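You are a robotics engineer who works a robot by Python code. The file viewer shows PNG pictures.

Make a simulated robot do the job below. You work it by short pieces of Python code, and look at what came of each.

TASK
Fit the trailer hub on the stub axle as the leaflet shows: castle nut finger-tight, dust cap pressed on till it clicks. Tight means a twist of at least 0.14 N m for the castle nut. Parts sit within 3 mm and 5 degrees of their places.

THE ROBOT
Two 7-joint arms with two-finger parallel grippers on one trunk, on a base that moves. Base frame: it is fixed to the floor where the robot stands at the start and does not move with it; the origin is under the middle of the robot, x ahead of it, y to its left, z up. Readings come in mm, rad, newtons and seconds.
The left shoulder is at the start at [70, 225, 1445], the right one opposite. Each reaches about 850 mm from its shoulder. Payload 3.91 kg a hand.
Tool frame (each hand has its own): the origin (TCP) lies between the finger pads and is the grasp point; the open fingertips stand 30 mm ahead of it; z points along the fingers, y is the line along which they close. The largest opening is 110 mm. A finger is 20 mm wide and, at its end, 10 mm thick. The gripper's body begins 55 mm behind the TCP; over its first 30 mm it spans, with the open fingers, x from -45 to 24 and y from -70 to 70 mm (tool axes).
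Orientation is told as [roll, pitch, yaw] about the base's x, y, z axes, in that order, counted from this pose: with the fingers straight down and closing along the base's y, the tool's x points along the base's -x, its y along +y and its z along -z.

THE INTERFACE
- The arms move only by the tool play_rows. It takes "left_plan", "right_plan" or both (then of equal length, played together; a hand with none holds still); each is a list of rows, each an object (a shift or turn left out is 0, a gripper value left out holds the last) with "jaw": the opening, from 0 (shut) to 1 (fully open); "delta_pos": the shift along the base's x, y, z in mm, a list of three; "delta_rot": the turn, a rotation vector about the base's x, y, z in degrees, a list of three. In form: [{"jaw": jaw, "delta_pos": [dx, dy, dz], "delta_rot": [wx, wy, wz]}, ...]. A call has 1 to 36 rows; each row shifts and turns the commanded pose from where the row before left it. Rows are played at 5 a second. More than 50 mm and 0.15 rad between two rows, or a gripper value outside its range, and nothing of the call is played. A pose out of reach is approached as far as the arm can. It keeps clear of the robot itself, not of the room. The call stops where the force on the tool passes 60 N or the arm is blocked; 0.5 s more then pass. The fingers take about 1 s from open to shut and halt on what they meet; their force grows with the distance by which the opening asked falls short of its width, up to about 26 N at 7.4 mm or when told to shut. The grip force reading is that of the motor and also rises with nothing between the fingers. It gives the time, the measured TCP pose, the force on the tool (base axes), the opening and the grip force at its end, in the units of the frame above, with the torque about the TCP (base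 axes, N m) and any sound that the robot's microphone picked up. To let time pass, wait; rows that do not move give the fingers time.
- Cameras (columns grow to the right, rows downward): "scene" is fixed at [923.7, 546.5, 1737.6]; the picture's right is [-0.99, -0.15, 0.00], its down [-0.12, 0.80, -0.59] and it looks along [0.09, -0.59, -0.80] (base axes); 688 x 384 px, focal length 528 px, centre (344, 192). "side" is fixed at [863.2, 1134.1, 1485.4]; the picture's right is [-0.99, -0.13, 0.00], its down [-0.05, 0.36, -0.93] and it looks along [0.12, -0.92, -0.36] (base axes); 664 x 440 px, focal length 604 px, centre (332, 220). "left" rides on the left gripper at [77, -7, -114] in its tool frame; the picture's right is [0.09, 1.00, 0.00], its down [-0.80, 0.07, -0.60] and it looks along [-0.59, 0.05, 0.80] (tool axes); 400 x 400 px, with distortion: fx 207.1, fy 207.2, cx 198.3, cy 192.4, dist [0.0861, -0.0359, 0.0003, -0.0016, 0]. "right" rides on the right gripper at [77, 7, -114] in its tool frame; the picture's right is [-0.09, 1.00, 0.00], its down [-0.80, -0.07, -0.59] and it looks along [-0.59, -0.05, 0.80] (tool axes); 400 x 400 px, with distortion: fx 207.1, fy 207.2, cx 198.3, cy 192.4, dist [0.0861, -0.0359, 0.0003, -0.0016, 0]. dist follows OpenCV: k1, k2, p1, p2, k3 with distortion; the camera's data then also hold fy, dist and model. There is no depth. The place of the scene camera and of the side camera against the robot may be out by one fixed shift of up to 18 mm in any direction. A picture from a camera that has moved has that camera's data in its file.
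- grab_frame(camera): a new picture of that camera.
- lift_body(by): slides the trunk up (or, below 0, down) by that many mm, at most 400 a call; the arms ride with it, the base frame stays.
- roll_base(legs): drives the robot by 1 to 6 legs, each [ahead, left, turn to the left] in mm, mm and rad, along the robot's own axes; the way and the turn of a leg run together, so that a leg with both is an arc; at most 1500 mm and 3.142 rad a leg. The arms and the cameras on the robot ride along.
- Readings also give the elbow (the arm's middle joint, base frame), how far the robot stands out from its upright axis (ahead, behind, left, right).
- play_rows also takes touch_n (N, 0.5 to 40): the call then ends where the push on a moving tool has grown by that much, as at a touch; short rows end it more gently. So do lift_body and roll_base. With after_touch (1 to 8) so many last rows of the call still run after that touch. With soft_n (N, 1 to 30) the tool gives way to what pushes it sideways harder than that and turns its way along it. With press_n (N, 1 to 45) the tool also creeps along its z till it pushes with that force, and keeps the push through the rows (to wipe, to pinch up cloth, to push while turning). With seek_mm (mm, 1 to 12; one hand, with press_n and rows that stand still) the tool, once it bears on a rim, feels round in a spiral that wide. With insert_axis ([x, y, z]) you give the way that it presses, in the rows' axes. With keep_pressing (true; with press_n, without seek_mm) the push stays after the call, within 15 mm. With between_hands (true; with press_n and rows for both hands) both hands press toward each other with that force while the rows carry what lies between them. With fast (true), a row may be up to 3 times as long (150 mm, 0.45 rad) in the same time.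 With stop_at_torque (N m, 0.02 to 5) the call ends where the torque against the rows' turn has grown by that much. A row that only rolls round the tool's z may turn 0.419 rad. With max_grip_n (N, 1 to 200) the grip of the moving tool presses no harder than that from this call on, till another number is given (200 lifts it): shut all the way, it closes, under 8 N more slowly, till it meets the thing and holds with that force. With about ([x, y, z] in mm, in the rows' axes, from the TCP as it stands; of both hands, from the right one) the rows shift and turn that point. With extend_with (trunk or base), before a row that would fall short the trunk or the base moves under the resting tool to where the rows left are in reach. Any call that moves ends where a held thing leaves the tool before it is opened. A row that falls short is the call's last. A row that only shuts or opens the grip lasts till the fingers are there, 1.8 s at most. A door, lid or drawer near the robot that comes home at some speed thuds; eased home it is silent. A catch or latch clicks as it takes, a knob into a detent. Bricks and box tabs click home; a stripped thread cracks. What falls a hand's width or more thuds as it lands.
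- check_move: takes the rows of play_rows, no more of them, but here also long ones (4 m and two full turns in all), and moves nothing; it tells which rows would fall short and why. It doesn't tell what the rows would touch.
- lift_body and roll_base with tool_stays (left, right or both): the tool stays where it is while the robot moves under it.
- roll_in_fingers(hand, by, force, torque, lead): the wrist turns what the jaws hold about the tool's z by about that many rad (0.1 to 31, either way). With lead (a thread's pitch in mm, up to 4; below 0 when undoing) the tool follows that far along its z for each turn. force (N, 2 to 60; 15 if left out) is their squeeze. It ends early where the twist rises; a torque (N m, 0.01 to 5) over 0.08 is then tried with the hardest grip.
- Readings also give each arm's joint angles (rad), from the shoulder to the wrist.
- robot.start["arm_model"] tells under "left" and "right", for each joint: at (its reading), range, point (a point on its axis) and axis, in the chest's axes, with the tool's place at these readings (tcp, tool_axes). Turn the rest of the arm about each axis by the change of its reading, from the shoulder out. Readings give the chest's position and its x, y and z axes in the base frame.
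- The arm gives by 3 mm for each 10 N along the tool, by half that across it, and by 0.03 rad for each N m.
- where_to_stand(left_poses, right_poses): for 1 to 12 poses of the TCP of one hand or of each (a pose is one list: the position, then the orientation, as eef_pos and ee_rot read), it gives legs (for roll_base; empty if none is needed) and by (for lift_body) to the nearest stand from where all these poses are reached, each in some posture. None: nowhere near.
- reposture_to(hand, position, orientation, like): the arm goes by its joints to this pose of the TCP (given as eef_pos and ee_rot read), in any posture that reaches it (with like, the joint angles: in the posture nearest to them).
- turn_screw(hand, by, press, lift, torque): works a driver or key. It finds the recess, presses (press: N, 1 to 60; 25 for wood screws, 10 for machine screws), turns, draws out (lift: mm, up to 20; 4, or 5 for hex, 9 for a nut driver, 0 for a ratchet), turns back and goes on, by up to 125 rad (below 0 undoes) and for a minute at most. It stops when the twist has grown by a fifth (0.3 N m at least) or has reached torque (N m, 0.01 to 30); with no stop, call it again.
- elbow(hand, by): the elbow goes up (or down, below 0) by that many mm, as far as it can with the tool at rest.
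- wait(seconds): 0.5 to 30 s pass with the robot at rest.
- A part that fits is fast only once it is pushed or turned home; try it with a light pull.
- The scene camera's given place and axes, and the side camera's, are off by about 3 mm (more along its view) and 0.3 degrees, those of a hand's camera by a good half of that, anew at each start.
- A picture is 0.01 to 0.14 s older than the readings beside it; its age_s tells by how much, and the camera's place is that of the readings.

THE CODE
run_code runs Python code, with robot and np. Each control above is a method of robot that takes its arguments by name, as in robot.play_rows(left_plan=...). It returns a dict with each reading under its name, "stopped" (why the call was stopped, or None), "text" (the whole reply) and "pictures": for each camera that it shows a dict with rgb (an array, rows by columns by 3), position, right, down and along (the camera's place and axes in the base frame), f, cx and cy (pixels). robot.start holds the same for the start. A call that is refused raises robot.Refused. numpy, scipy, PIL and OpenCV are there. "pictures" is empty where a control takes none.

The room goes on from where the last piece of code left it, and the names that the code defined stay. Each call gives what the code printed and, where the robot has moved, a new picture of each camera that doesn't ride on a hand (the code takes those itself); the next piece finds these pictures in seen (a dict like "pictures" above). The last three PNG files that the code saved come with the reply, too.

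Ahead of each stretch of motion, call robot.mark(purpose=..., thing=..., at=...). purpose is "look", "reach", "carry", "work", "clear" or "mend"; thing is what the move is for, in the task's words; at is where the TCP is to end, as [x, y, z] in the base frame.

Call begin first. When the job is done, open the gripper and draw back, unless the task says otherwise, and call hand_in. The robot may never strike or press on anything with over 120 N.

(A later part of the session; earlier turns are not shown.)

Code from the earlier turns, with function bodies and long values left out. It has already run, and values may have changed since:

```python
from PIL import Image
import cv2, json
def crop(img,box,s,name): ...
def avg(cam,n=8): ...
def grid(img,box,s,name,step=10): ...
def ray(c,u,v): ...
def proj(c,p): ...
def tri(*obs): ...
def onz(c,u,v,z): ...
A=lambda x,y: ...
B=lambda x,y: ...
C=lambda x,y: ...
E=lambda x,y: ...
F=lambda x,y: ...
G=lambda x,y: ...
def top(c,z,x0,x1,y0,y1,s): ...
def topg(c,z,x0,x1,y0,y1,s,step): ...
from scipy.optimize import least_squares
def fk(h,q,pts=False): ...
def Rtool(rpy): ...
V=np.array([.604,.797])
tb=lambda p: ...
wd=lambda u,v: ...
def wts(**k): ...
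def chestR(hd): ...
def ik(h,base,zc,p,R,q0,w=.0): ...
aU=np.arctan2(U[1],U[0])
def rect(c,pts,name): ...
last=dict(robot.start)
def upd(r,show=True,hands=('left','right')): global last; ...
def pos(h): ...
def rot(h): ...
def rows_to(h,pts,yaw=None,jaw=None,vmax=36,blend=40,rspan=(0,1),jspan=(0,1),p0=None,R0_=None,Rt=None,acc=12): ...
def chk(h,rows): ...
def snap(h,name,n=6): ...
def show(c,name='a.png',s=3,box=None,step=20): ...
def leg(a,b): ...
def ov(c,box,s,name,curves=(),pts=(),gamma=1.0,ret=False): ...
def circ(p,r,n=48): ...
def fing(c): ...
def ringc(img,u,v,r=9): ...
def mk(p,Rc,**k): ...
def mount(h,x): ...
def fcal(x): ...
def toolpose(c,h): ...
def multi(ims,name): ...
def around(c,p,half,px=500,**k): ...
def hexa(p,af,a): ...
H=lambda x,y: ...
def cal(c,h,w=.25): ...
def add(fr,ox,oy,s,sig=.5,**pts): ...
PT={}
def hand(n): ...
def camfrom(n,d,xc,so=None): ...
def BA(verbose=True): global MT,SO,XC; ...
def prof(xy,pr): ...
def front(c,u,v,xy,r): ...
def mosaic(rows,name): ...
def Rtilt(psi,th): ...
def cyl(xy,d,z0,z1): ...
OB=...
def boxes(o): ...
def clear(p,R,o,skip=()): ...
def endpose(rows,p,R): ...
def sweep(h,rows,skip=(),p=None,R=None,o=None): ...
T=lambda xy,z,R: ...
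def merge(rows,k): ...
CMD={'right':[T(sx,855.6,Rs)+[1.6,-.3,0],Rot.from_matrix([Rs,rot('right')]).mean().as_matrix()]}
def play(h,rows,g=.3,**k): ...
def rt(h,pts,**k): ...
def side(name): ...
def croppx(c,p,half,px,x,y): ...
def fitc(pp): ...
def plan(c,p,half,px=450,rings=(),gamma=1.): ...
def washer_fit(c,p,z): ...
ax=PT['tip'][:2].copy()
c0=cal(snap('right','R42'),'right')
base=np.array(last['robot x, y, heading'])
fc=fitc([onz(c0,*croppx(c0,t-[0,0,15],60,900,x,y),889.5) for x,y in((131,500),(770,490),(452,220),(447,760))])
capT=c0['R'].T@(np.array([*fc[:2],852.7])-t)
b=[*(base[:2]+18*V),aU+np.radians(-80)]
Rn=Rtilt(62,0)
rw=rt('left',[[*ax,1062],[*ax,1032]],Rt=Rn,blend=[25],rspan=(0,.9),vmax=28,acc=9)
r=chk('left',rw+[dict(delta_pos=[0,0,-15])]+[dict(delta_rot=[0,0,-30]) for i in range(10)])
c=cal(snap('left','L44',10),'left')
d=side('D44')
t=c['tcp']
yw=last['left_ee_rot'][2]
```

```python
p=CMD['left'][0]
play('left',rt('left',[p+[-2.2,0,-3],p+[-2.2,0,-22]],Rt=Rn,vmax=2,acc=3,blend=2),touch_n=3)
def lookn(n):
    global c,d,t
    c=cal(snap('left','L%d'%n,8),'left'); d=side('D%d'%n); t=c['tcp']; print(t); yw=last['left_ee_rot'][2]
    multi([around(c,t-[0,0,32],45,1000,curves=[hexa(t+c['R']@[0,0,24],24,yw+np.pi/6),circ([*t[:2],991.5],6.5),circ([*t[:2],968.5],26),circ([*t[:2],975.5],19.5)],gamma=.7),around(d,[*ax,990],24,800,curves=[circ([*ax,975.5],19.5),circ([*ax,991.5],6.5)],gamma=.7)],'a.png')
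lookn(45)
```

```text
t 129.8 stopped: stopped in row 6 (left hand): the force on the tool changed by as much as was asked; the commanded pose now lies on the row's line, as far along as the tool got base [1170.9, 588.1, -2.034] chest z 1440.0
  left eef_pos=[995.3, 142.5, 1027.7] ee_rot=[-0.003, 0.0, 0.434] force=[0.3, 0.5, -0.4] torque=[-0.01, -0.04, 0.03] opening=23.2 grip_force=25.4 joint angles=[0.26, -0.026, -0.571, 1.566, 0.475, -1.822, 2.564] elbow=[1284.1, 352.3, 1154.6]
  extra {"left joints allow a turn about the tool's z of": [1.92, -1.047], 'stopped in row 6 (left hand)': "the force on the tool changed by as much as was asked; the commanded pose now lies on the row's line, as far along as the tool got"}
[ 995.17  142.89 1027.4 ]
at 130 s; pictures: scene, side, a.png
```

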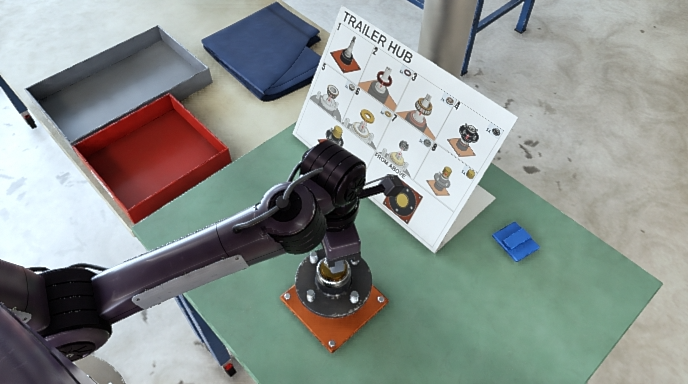

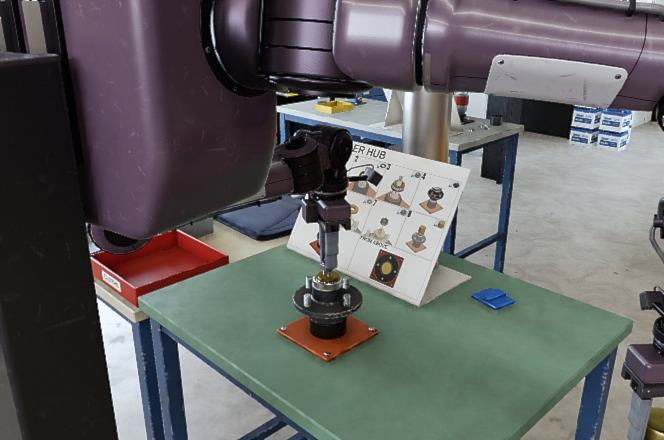

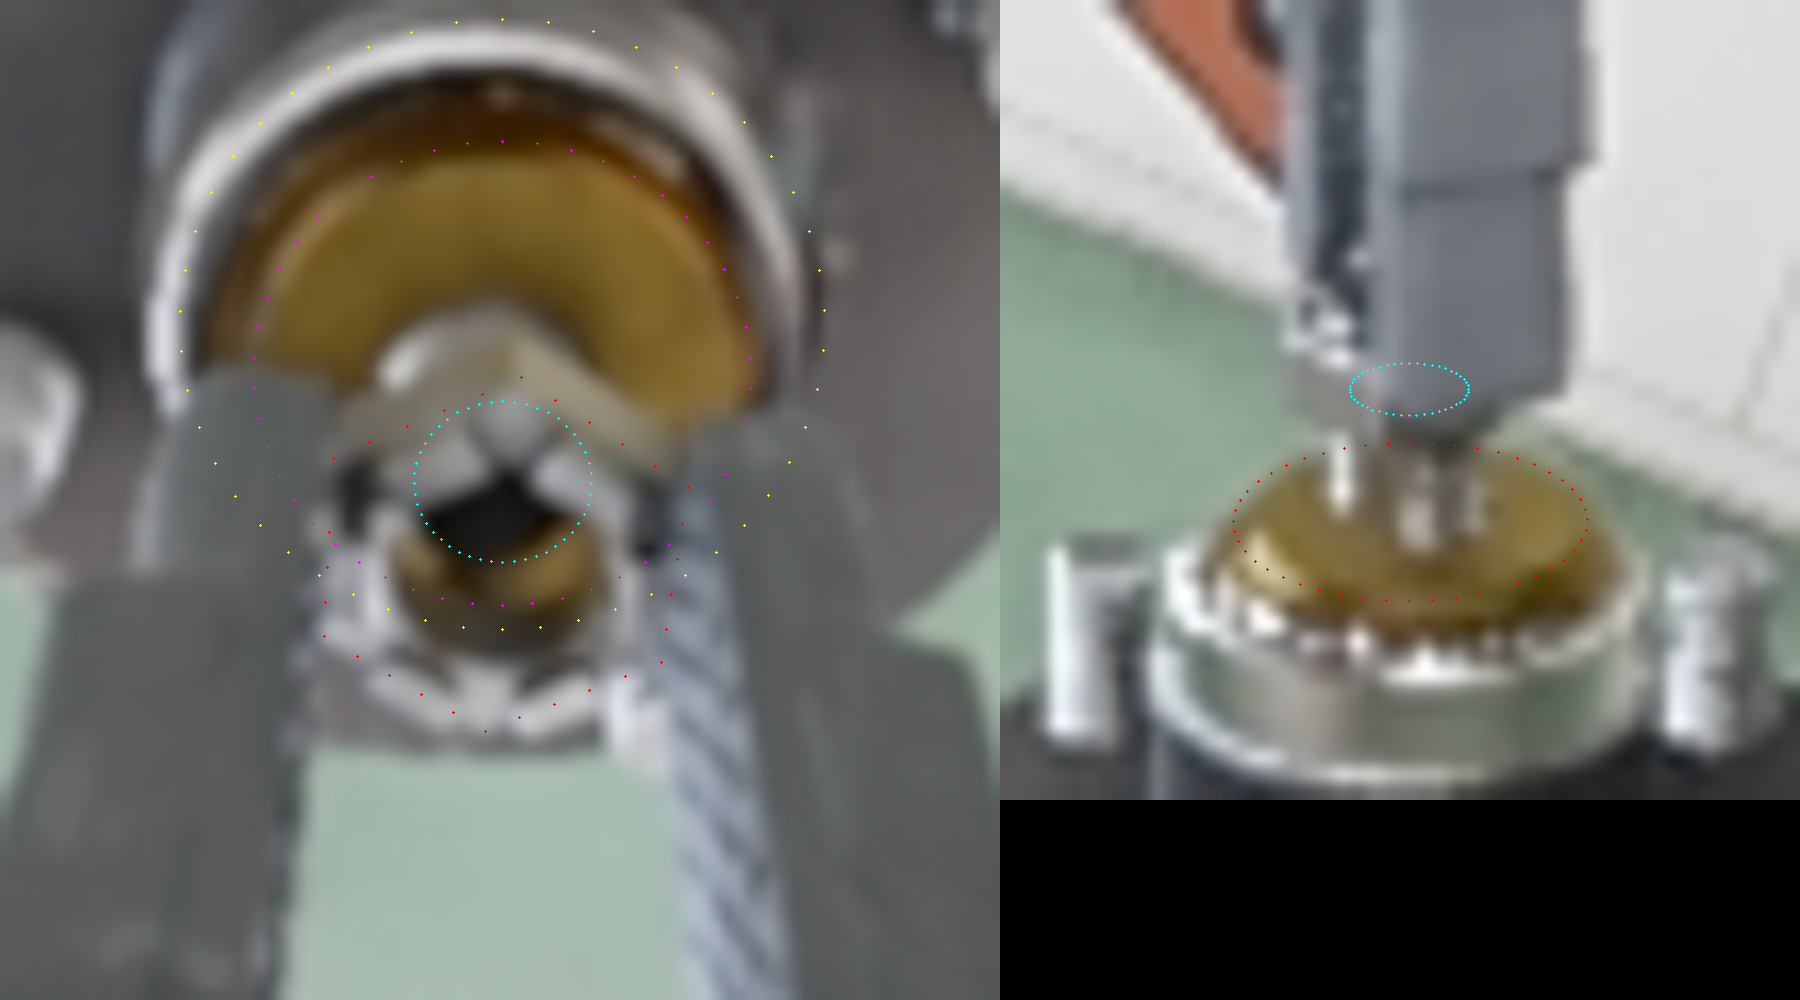

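```python
play('left',[dict(delta_pos=[1.3,-.3,.3])]+[dict(delta_pos=[0,0,-1.5]) for i in range(10)],touch_n=4)
lookn(46)
```

```text
t 131.2 stopped: stopped in row 4 (left hand): the force on the tool changed by as much as was asked; the commanded pose now lies on the row's line, as far along as the tool got base [1170.9, 588.1, -2.034] chest z 1440.0
  left eef_pos=[996.6, 143.1, 1026.7] ee_rot=[-0.003, 0.0, 0.434] force=[-0.3, 0.7, 0.2] torque=[-0.01, 0.0, 0.01] opening=23.2 grip_force=26.2 joint angles=[0.258, -0.024, -0.571, 1.571, 0.476, -1.824, 2.562] elbow=[1284.5, 353.0, 1151.9]
  extra {"left joints allow a turn about the tool's z of": [1.92, -1.047], 'stopped in row 4 (left hand)': "the force on the tool changed by as much as was asked; the commanded pose now lies on the row's line, as far along as the tool got"}
[ 996.53  143.19 1026.75]
at 131 s; pictures: scene, side, a.png
```

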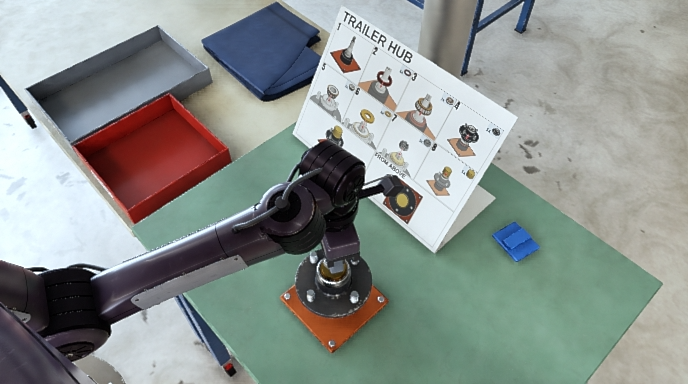

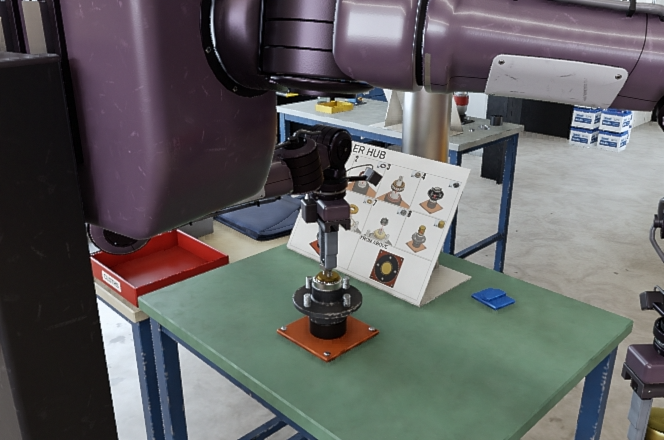

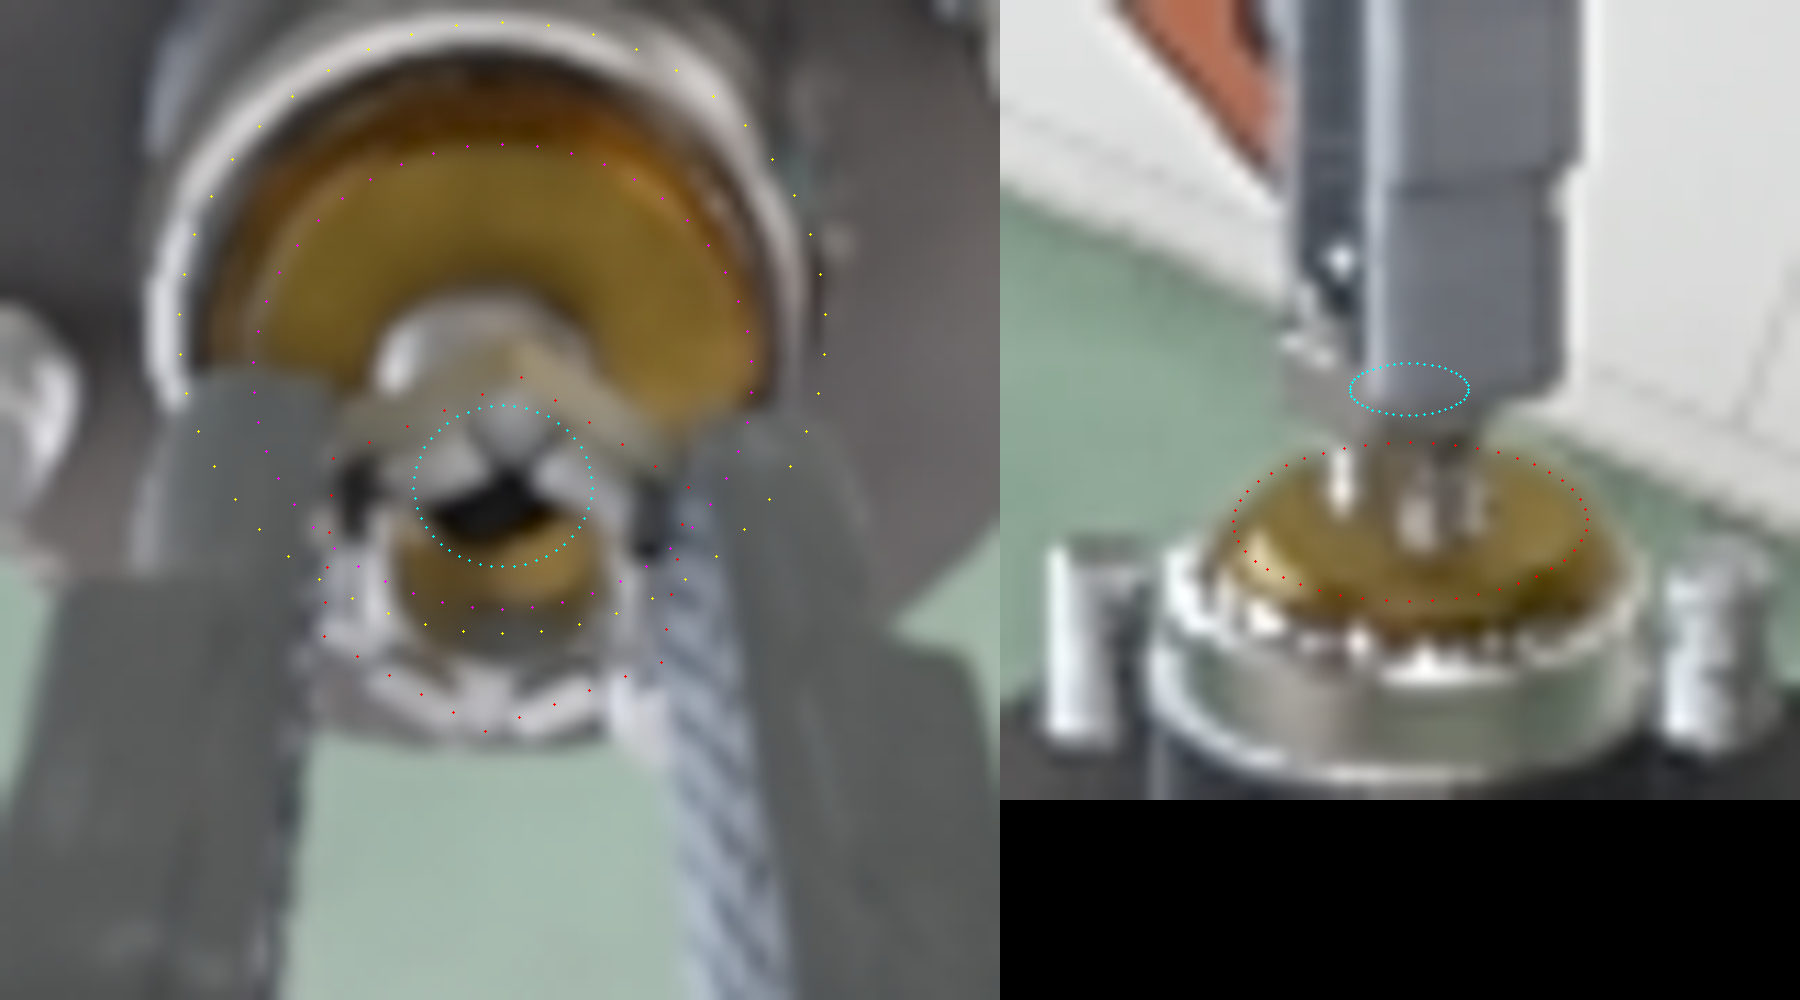

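```python
robot.mark(purpose='work',thing='castle nut',at=[*ax,1011])
play('left',[dict(delta_pos=[.4,-1.1,.3])])
r=play('left',[dict() for i in range(4)],press_n=6,seek_mm=2)
lookn(47)
```

```text
t 131.6 stopped: None base [1170.9, 588.1, -2.034] chest z 1440.1
  left eef_pos=[997.0, 142.2, 1027.9] ee_rot=[-0.003, 0.0, 0.434] force=[-0.4, 0.2, 0.2] torque=[0.04, -0.01, 0.03] opening=23.2 grip_force=25.7 joint angles=[0.258, -0.024, -0.567, 1.571, 0.476, -1.824, 2.56] elbow=[1284.5, 353.0, 1151.9]
  extra {"left joints allow a turn about the tool's z of": [1.92, -1.047]}
   meas-cmd [0.  0.2 0.9] [0. 0. 0.]
t 144.9 stopped: stopped in row 4 (left hand): it sank and bears again, or is held from two sides; the commanded pose is now the measured one base [1170.9, 588.0, -2.034] chest z 1439.9
  left eef_pos=[994.0, 140.0, 1020.0] ee_rot=[-0.002, -0.006, 0.431] force=[4.3, -1.0, -0.5] torque=[0.0, -0.03, -0.03] opening=23.2 grip_force=25.6 joint angles=[0.267, -0.033, -0.572, 1.534, 0.503, -1.806, 2.534] elbow=[1278.2, 349.7, 1155.5]
  extra {'left_mean force': [1.25, -0.17, 5.5], 'right_mean force': [-0.03, -0.04, -0.53], "left joints allow a turn about the tool's z of": [1.92, -1.047], 'the left tool went since the first touch': [-1.3, -0.7, -5.2], 'stopped in row 4 (left hand)': 'it sank and bears again, or is held from two sides; the commanded pose is now the measured one'}
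[ 994.57  140.52 1019.93]
at 145 s; pictures: scene, side, a.png
```

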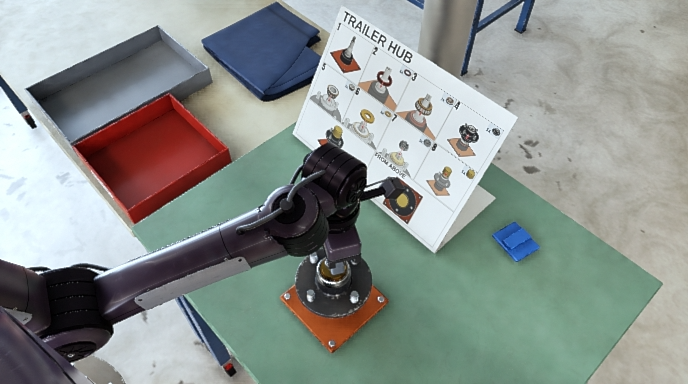

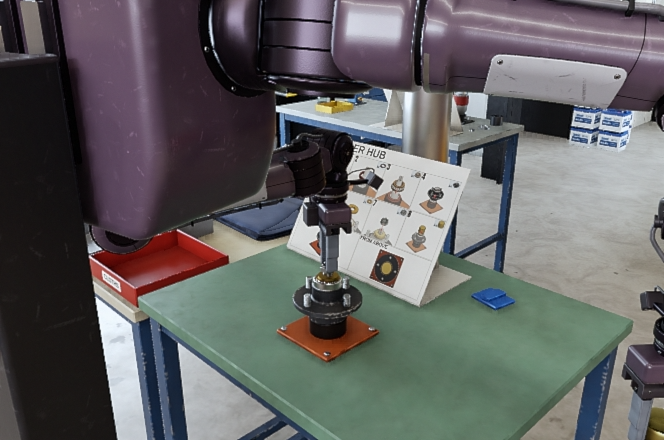

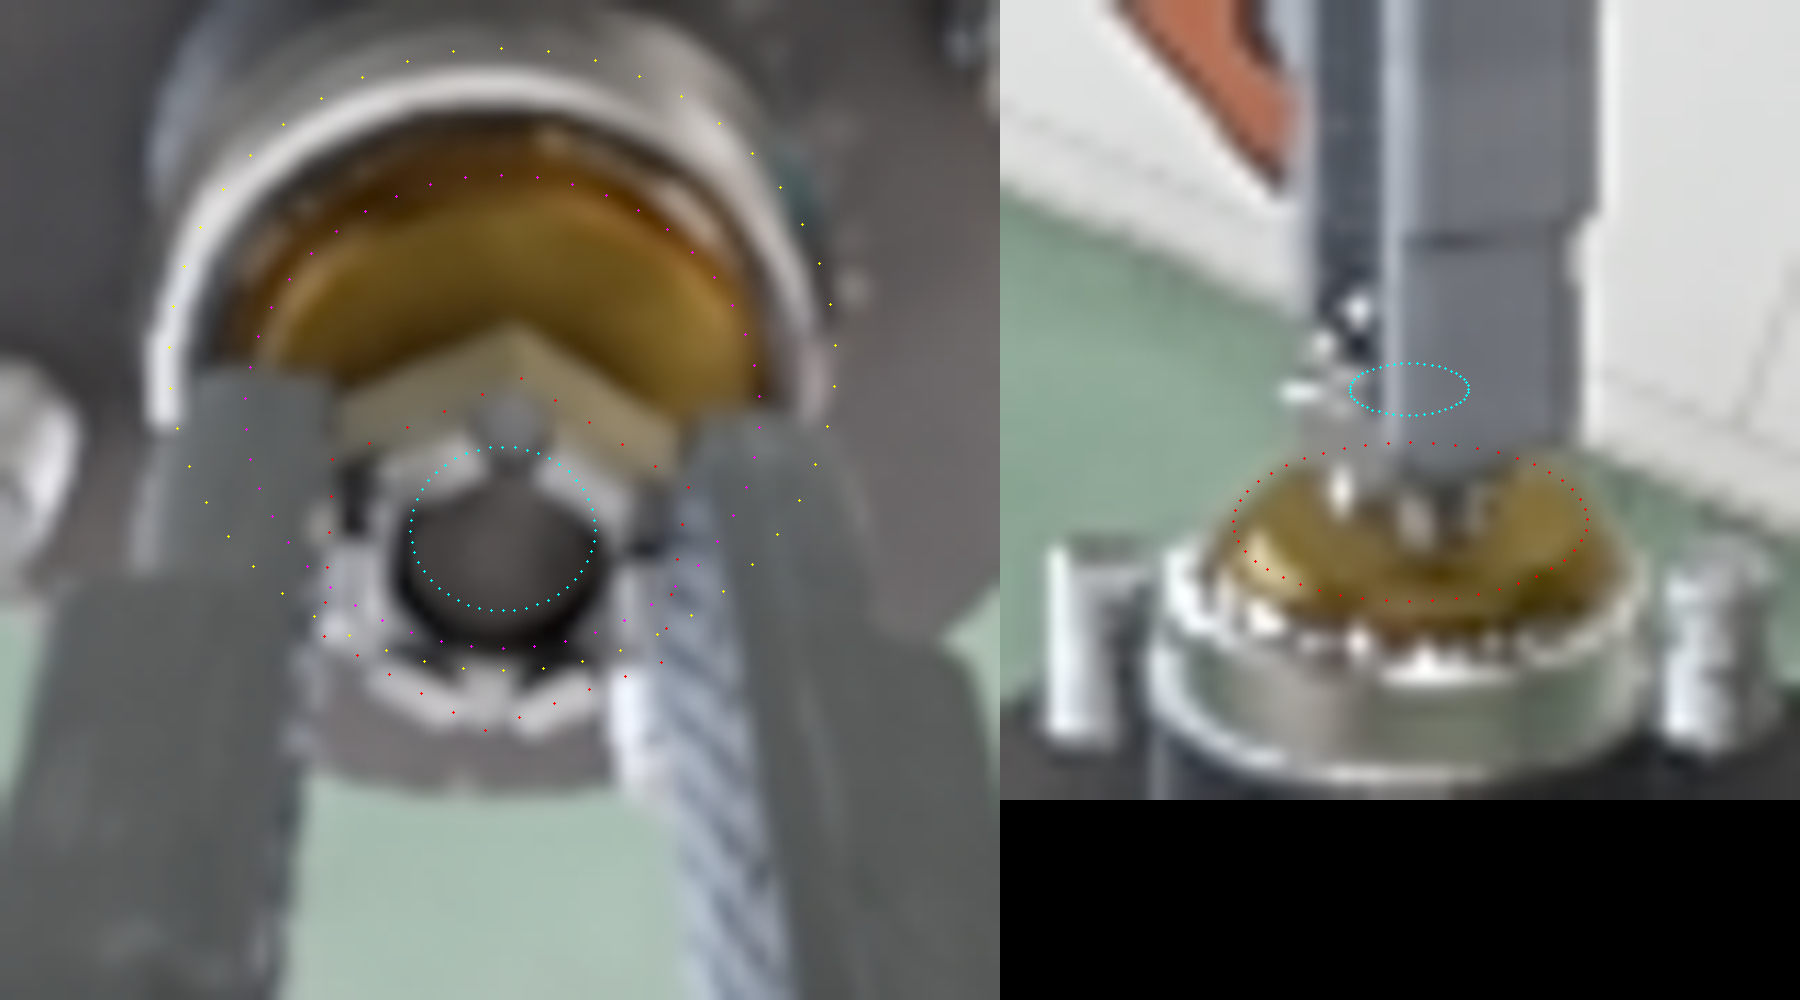

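```python
chk('left',[dict(delta_rot=[0,0,-20]) for i in range(15)])
base=np.array(last['robot x, y, heading']); ql=np.array(last['left_joint angles'])
Rc_=chestR(base[2]); T0,R0_=fk('left',ql)
for j5 in(-1.2,-.9,-.5,0,.5,.8,1.,1.2,1.35):
    def f(x):
        q=np.insert(x,4,j5); T_,R_=fk('left',q); return np.r_[T_-T0,300*cv2.Rodrigues(R_@R0_.T)[0].ravel()]
    s=least_squares(f,np.delete(ql,4)); q=np.insert(s.x,4,j5); el=Rc_@fk('left',q,True)[2][3]+[*base[:2],1440]; print(q,tb(el).round(),el[2].round(),round(s.cost,2))
```

```text
15 rows: left hand would fall short: row 8, 9, 10, 11, 12, 13, 14, 15 (row 8: the arm would meet the robot's body; short by 0.0 mm and 0.175 rad; another posture of the arm reaches the last pose; with extend_with the robot looks for a place from which the rows are in reach)
[ 0.28 -0.32  0.01  1.4  -1.2  -1.9   3.73] [425. 785.] 1173.0 0.0
[ 0.24 -0.25 -0.11  1.47 -0.9  -1.84  3.52] [441. 799.] 1163.0 0.0
[ 0.21 -0.17 -0.25  1.53 -0.5  -1.81  3.23] [459. 811.] 1156.0 0.0
[ 0.21 -0.09 -0.41  1.56  0.   -1.79  2.88] [479. 814.] 1153.0 0.0
[ 0.27 -0.03 -0.57  1.53  0.5  -1.81  2.54] [496. 802.] 1156.0 0.0
[ 0.32 -0.01 -0.67  1.49  0.8  -1.83  2.32] [504. 788.] 1161.0 0.0
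[ 0.37  0.   -0.73  1.45  1.   -1.86  2.18] [509. 777.] 1166.0 0.0
[ 0.43  0.02 -0.81  1.4   1.2  -1.9   2.04] [514. 763.] 1173.0 0.0
[ 0.48  0.03 -0.88  1.36  1.35 -1.95  1.94] [519. 751.] 1180.0 0.0
at 145 s; pictures: scene, side
```

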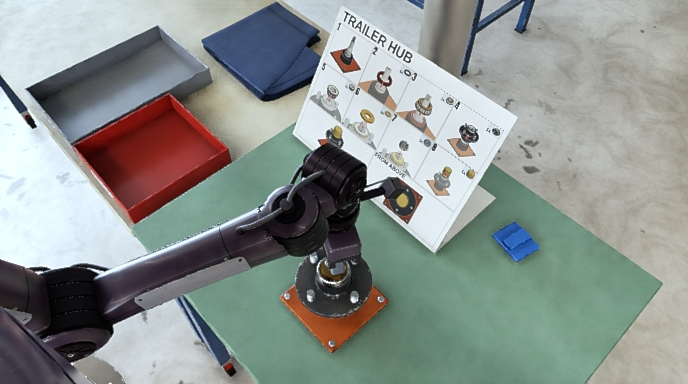

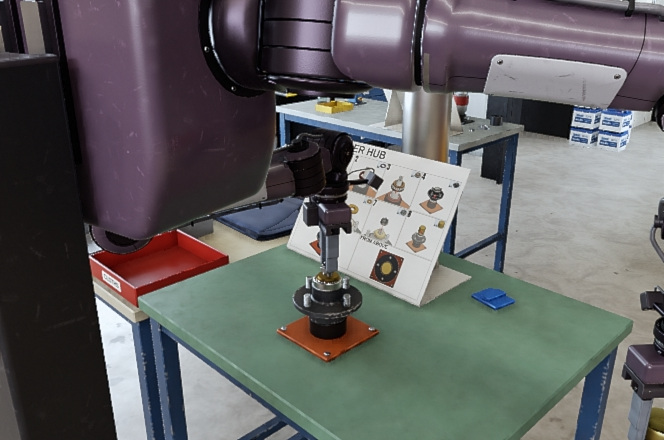

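```python
r=play('left',[dict(),dict()]+[dict(delta_rot=[0,0,-8]) for i in range(15)]+[dict(),dict()],press_n=4,soft_n=2.5,about=[2.0,.9,-30],stop_at_torque=.25)
lookn(48)
```

```text
t 149.0 stopped: None base [1170.9, 588.1, -2.034] chest z 1439.0
  left eef_pos=[998.2, 144.6, 1021.3] ee_rot=[-0.001, 0.0, -1.662] force=[2.5, 2.1, 1.9] torque=[-0.03, -0.01, 0.01] opening=23.2 grip_force=25.7 joint angles=[0.188, -0.14, -0.304, 1.566, -0.342, -1.796, 1.028] elbow=[1262.8, 379.3, 1151.9]
  extra {'left_mean force': [2.01, 0.52, 3.92], 'right_mean force': [-0.02, -0.08, -0.4], "left joints allow a turn about the tool's z of": [0.0, -3.142]}
[ 998.09  145.23 1021.05]
at 149 s; pictures: scene, side, a.png
```

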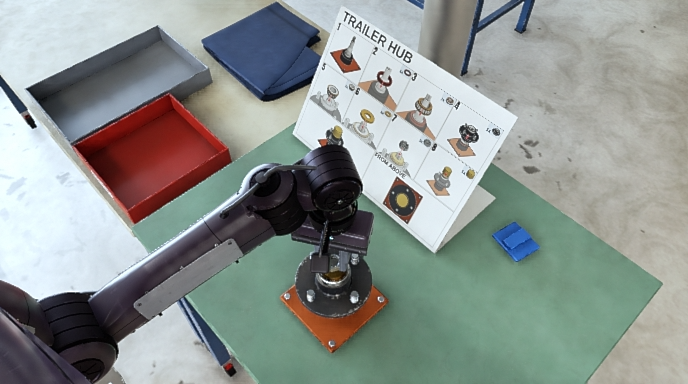

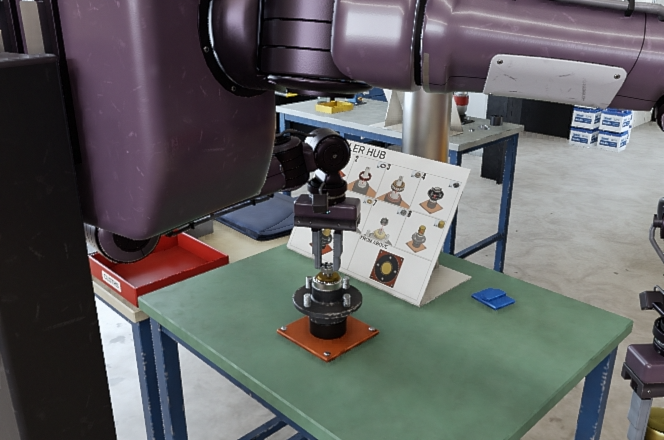

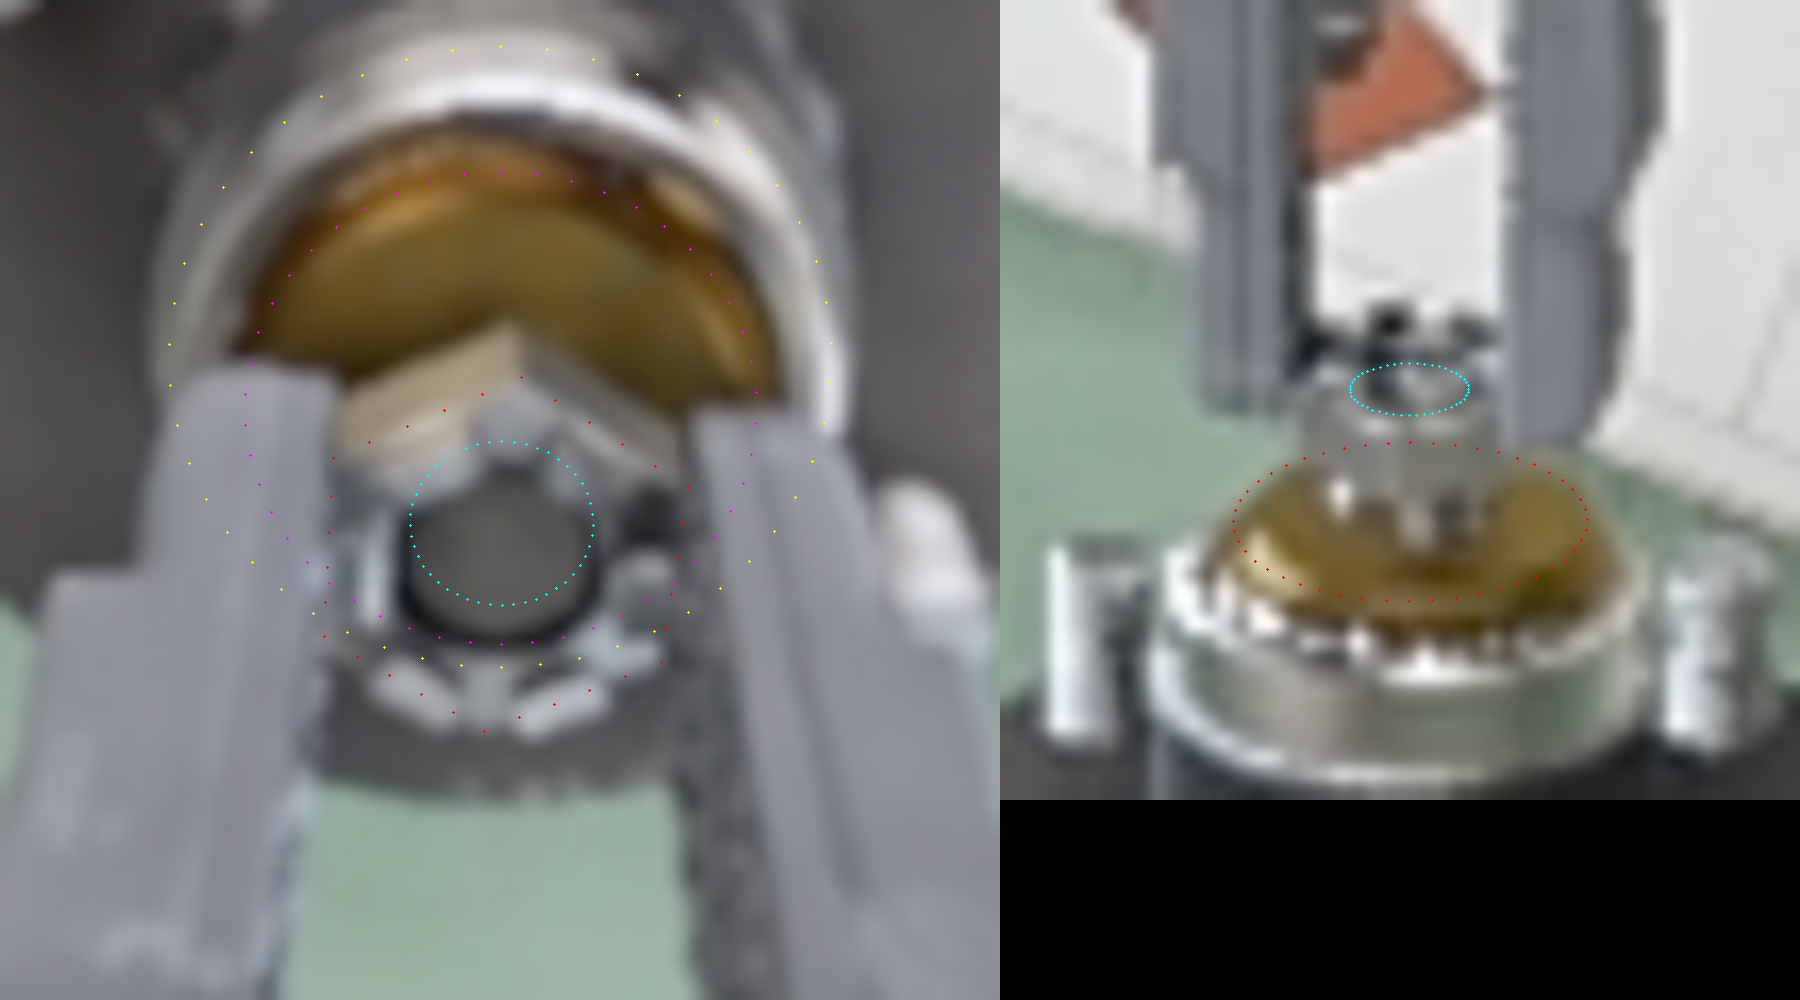

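```python
nx=np.array([997.6,141.6]); dp=np.array([*(nx-pos('left')[:2])+[.2,.1],-2.5])
play('left',[dict(jaw=36/110)]+[dict(delta_pos=(dp/3).tolist(),delta_rot=[0,0,8]) for i in range(3)]+[dict(delta_rot=[0,0,a]) for a in(20,22,22,20,12)],g=1)
lookn(49); a49=Image.open('a.png').copy(); a49.save('b.png')
```

```text
t 151.6 stopped: None base [1170.9, 588.1, -2.034] chest z 1439.9
  left eef_pos=[997.7, 141.2, 1016.6] ee_rot=[-0.004, -0.003, 0.437] force=[-0.3, -0.5, -0.8] torque=[0.0, -0.05, -0.03] opening=36.2 grip_force=0.1 joint angles=[0.278, -0.021, -0.606, 1.52, 0.632, -1.806, 2.443] elbow=[1280.9, 346.3, 1158.0]
  extra {"left joints allow a turn about the tool's z of": [2.094, -1.047]}
   meas-cmd [-0.1 -0.5 -2.2] [-1.46 -3.98  4.6 ]
[ 997.66  141.35 1016.6 ]
at 152 s; pictures: scene, side, a.png, b.png
```

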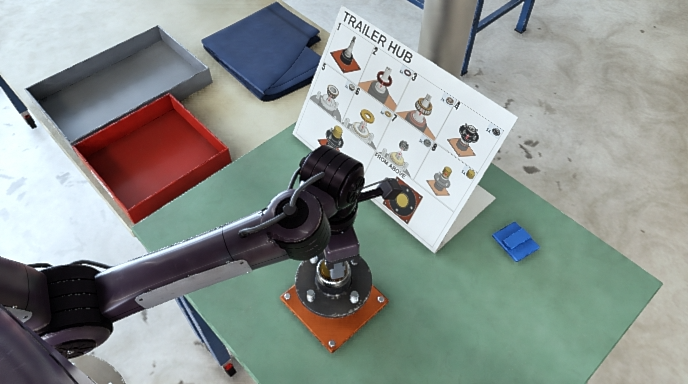

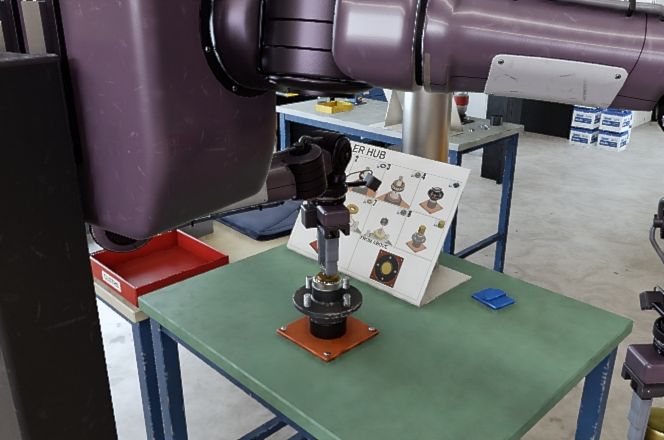

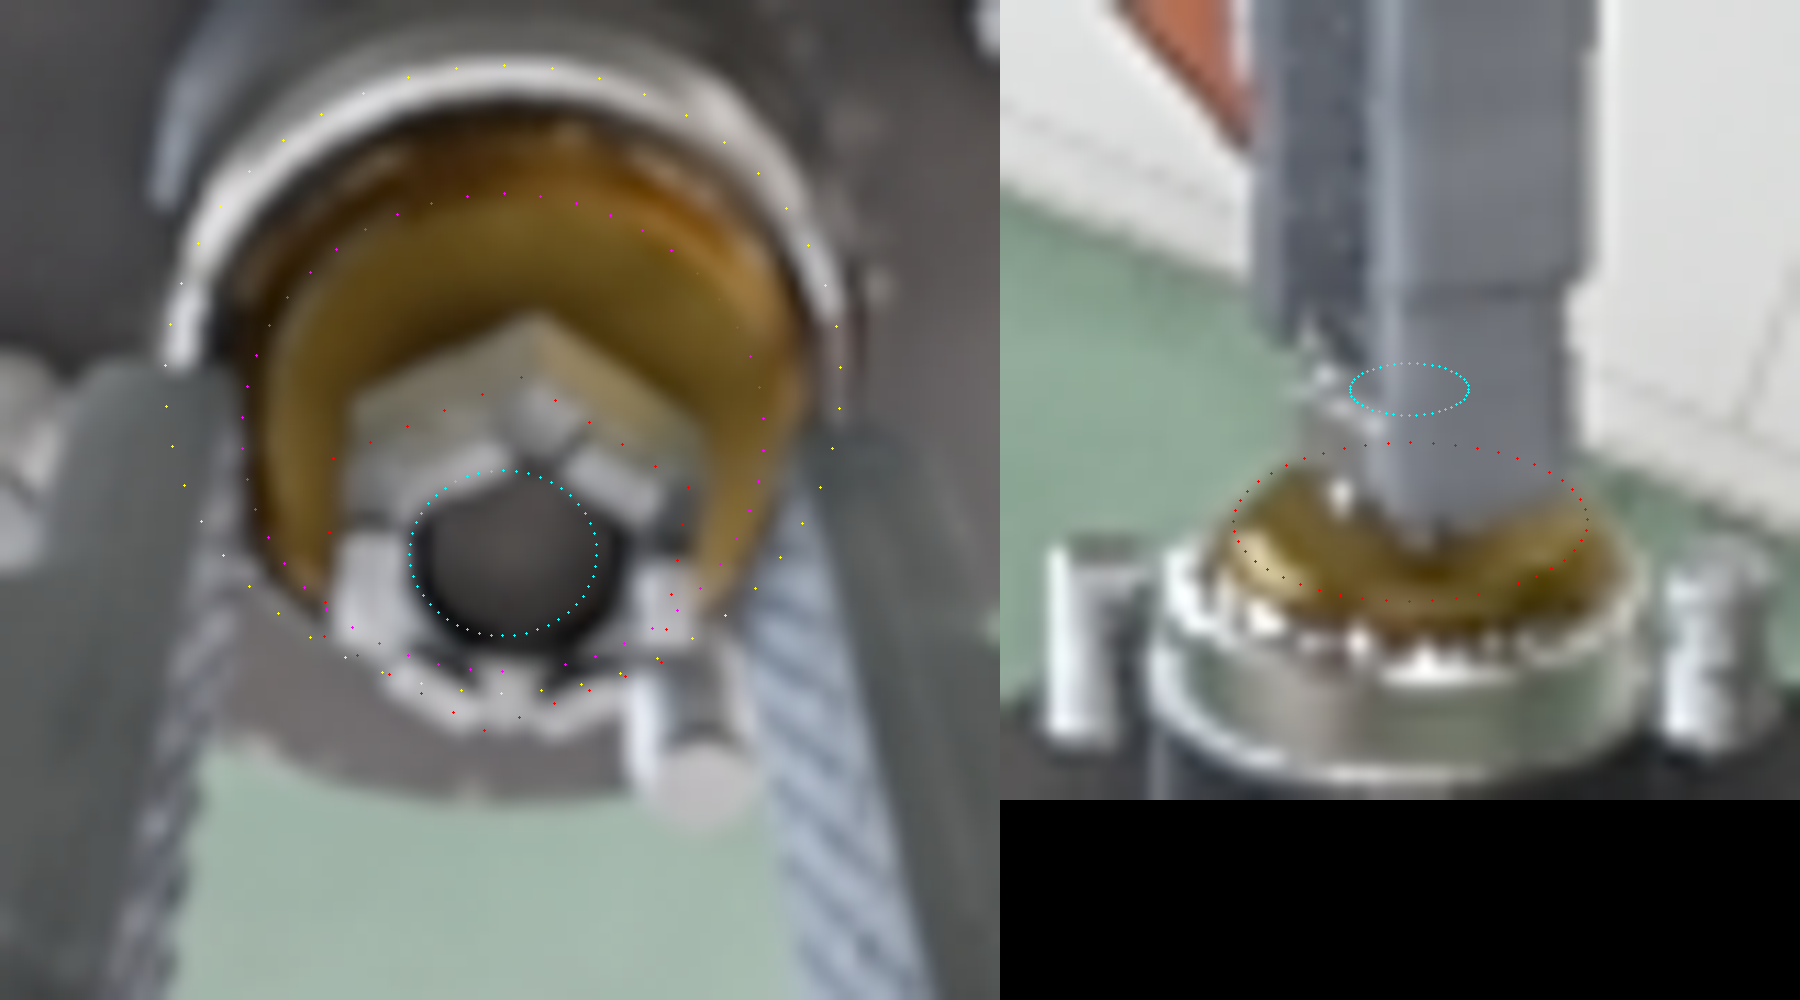

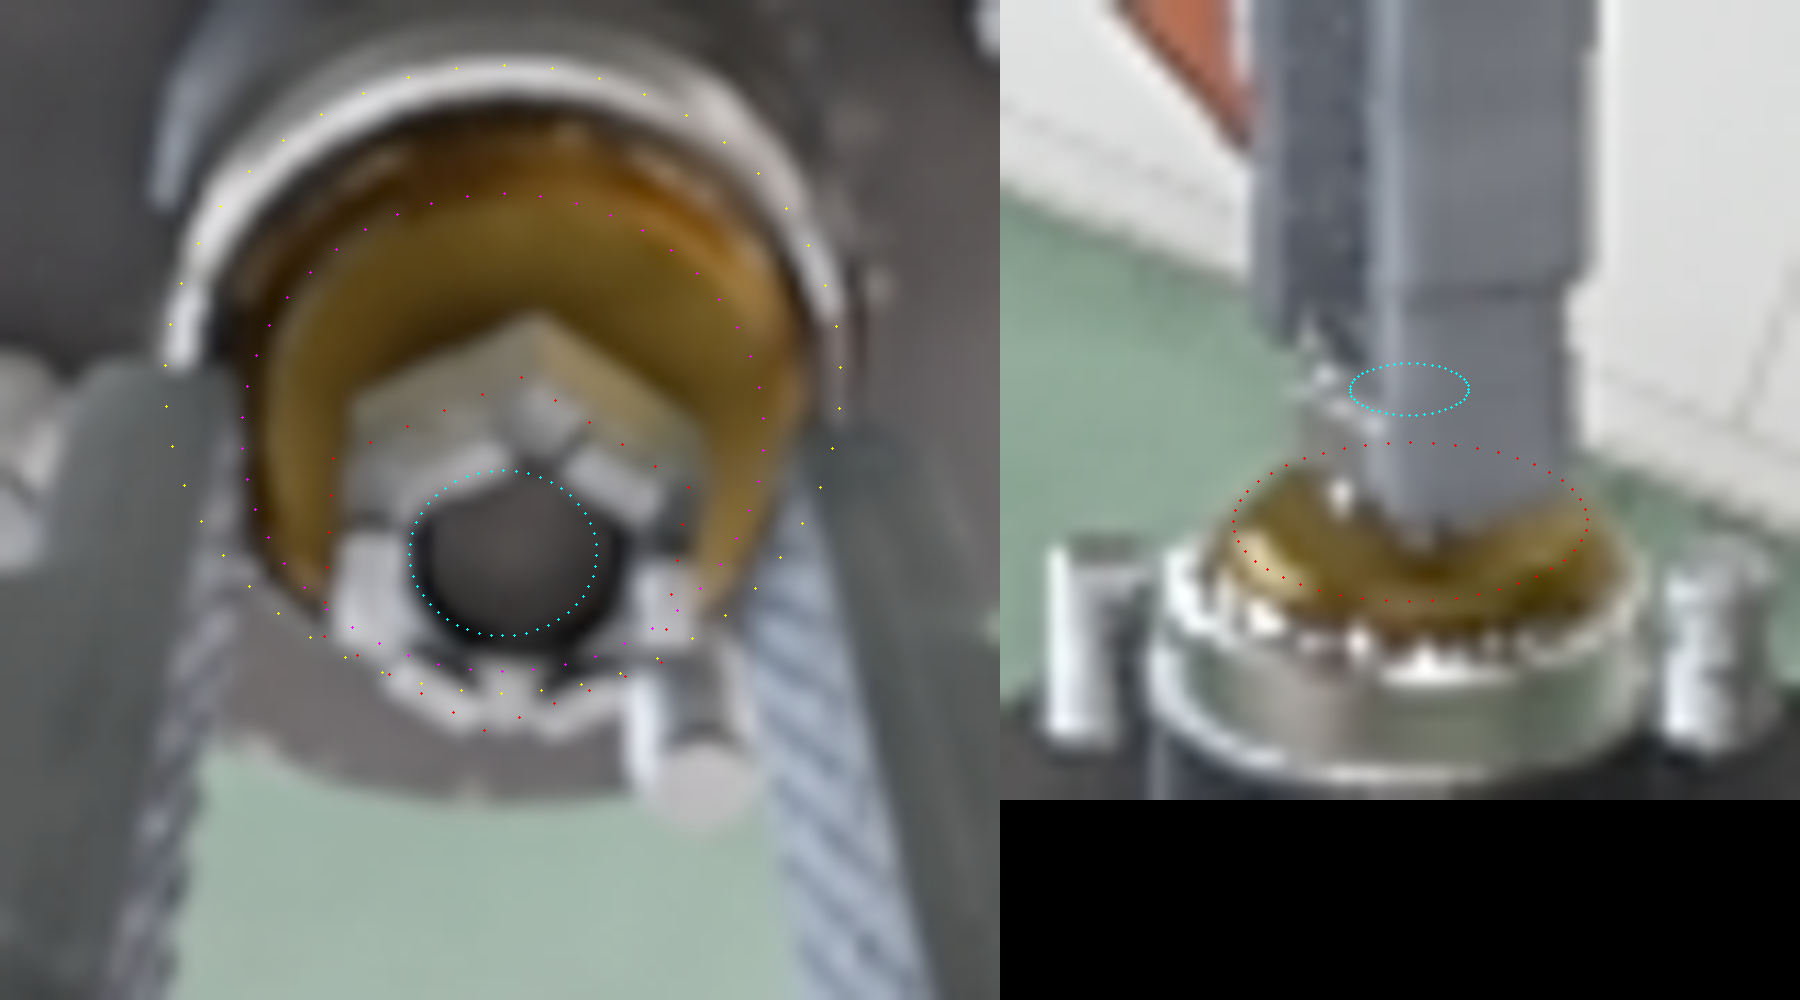

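```python
play('left',[dict(delta_pos=[-.55,1.2,0],jaw=31/110)],g=1)
r=upd(robot.roll_in_fingers(hand='left',by=6.28,force=20,torque=.2,lead=2),hands=('left',)); print(r['text'][-500:])
lookn(50)
```

```text
t 152.5 stopped: None base [1170.9, 588.1, -2.034] chest z 1439.9
  left eef_pos=[997.0, 142.3, 1015.0] ee_rot=[-0.004, -0.007, 0.431] force=[0.2, 0.2, 0.3] torque=[-0.02, 0.01, -0.02] opening=31.3 grip_force=0.0 joint angles=[0.276, -0.023, -0.611, 1.52, 0.63, -1.805, 2.442] elbow=[1282.0, 348.1, 1155.0]
  extra {"left joints allow a turn about the tool's z of": [2.269, -1.047]}
   meas-cmd [-0.15 -0.1  -1.6 ] [ 1.68 -3.63 -6.  ]
t 175.3 stopped: None base [1170.9, 588.1, -2.034] chest z 1439.9
  left eef_pos=[997.1, 142.6, 1014.3] ee_rot=[0.0, -0.017, -0.613] force=[0.5, 0.0, 0.8] torque=[-0.01, 0.0, 0.01] opening=37.6 grip_force=0.0 joint angles=[0.244, -0.033, -0.553, 1.541, 0.414, -1.787, 1.56] elbow=[1283.1, 356.4, 1154.2]
  extra {'left_mean force': [0.95, -0.14, -0.15], 'right_mean force': [0.0, 0.05, -0.37], 'fingers rolled': 6.283, 'strokes': 6}
[0.0, 0.05, -0.37]
right_torque: [0.02, 0.01, 0.04]
right_opening: 58.0
right_grip_force: 25.6
right_joint angles: [1.415, 1.269, -2.145, 1.367, -0.855, 0.084, -2.077]
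right_elbow: [637.1, 657.9, 1413.2]
trunk travel left (down, up): [-935.0, 5.0]
robot x, y, heading: [1170.9, 588.1, -2.034]
stands out: [535.0, 265.0, 284.0, 581.0]
chest position: [1163.6, 586.1, 1439.9]
chest axes: [[-0.4443, -0.8959, -0.0035], [0.8959, -0.4443, 0.0022], [-0.0035, -0.0021, 1.0]]
fingers rolled: 6.283
strokes: 6
[ 997.1   142.98 1014.39]
at 175 s; pictures: scene, side, a.png
```

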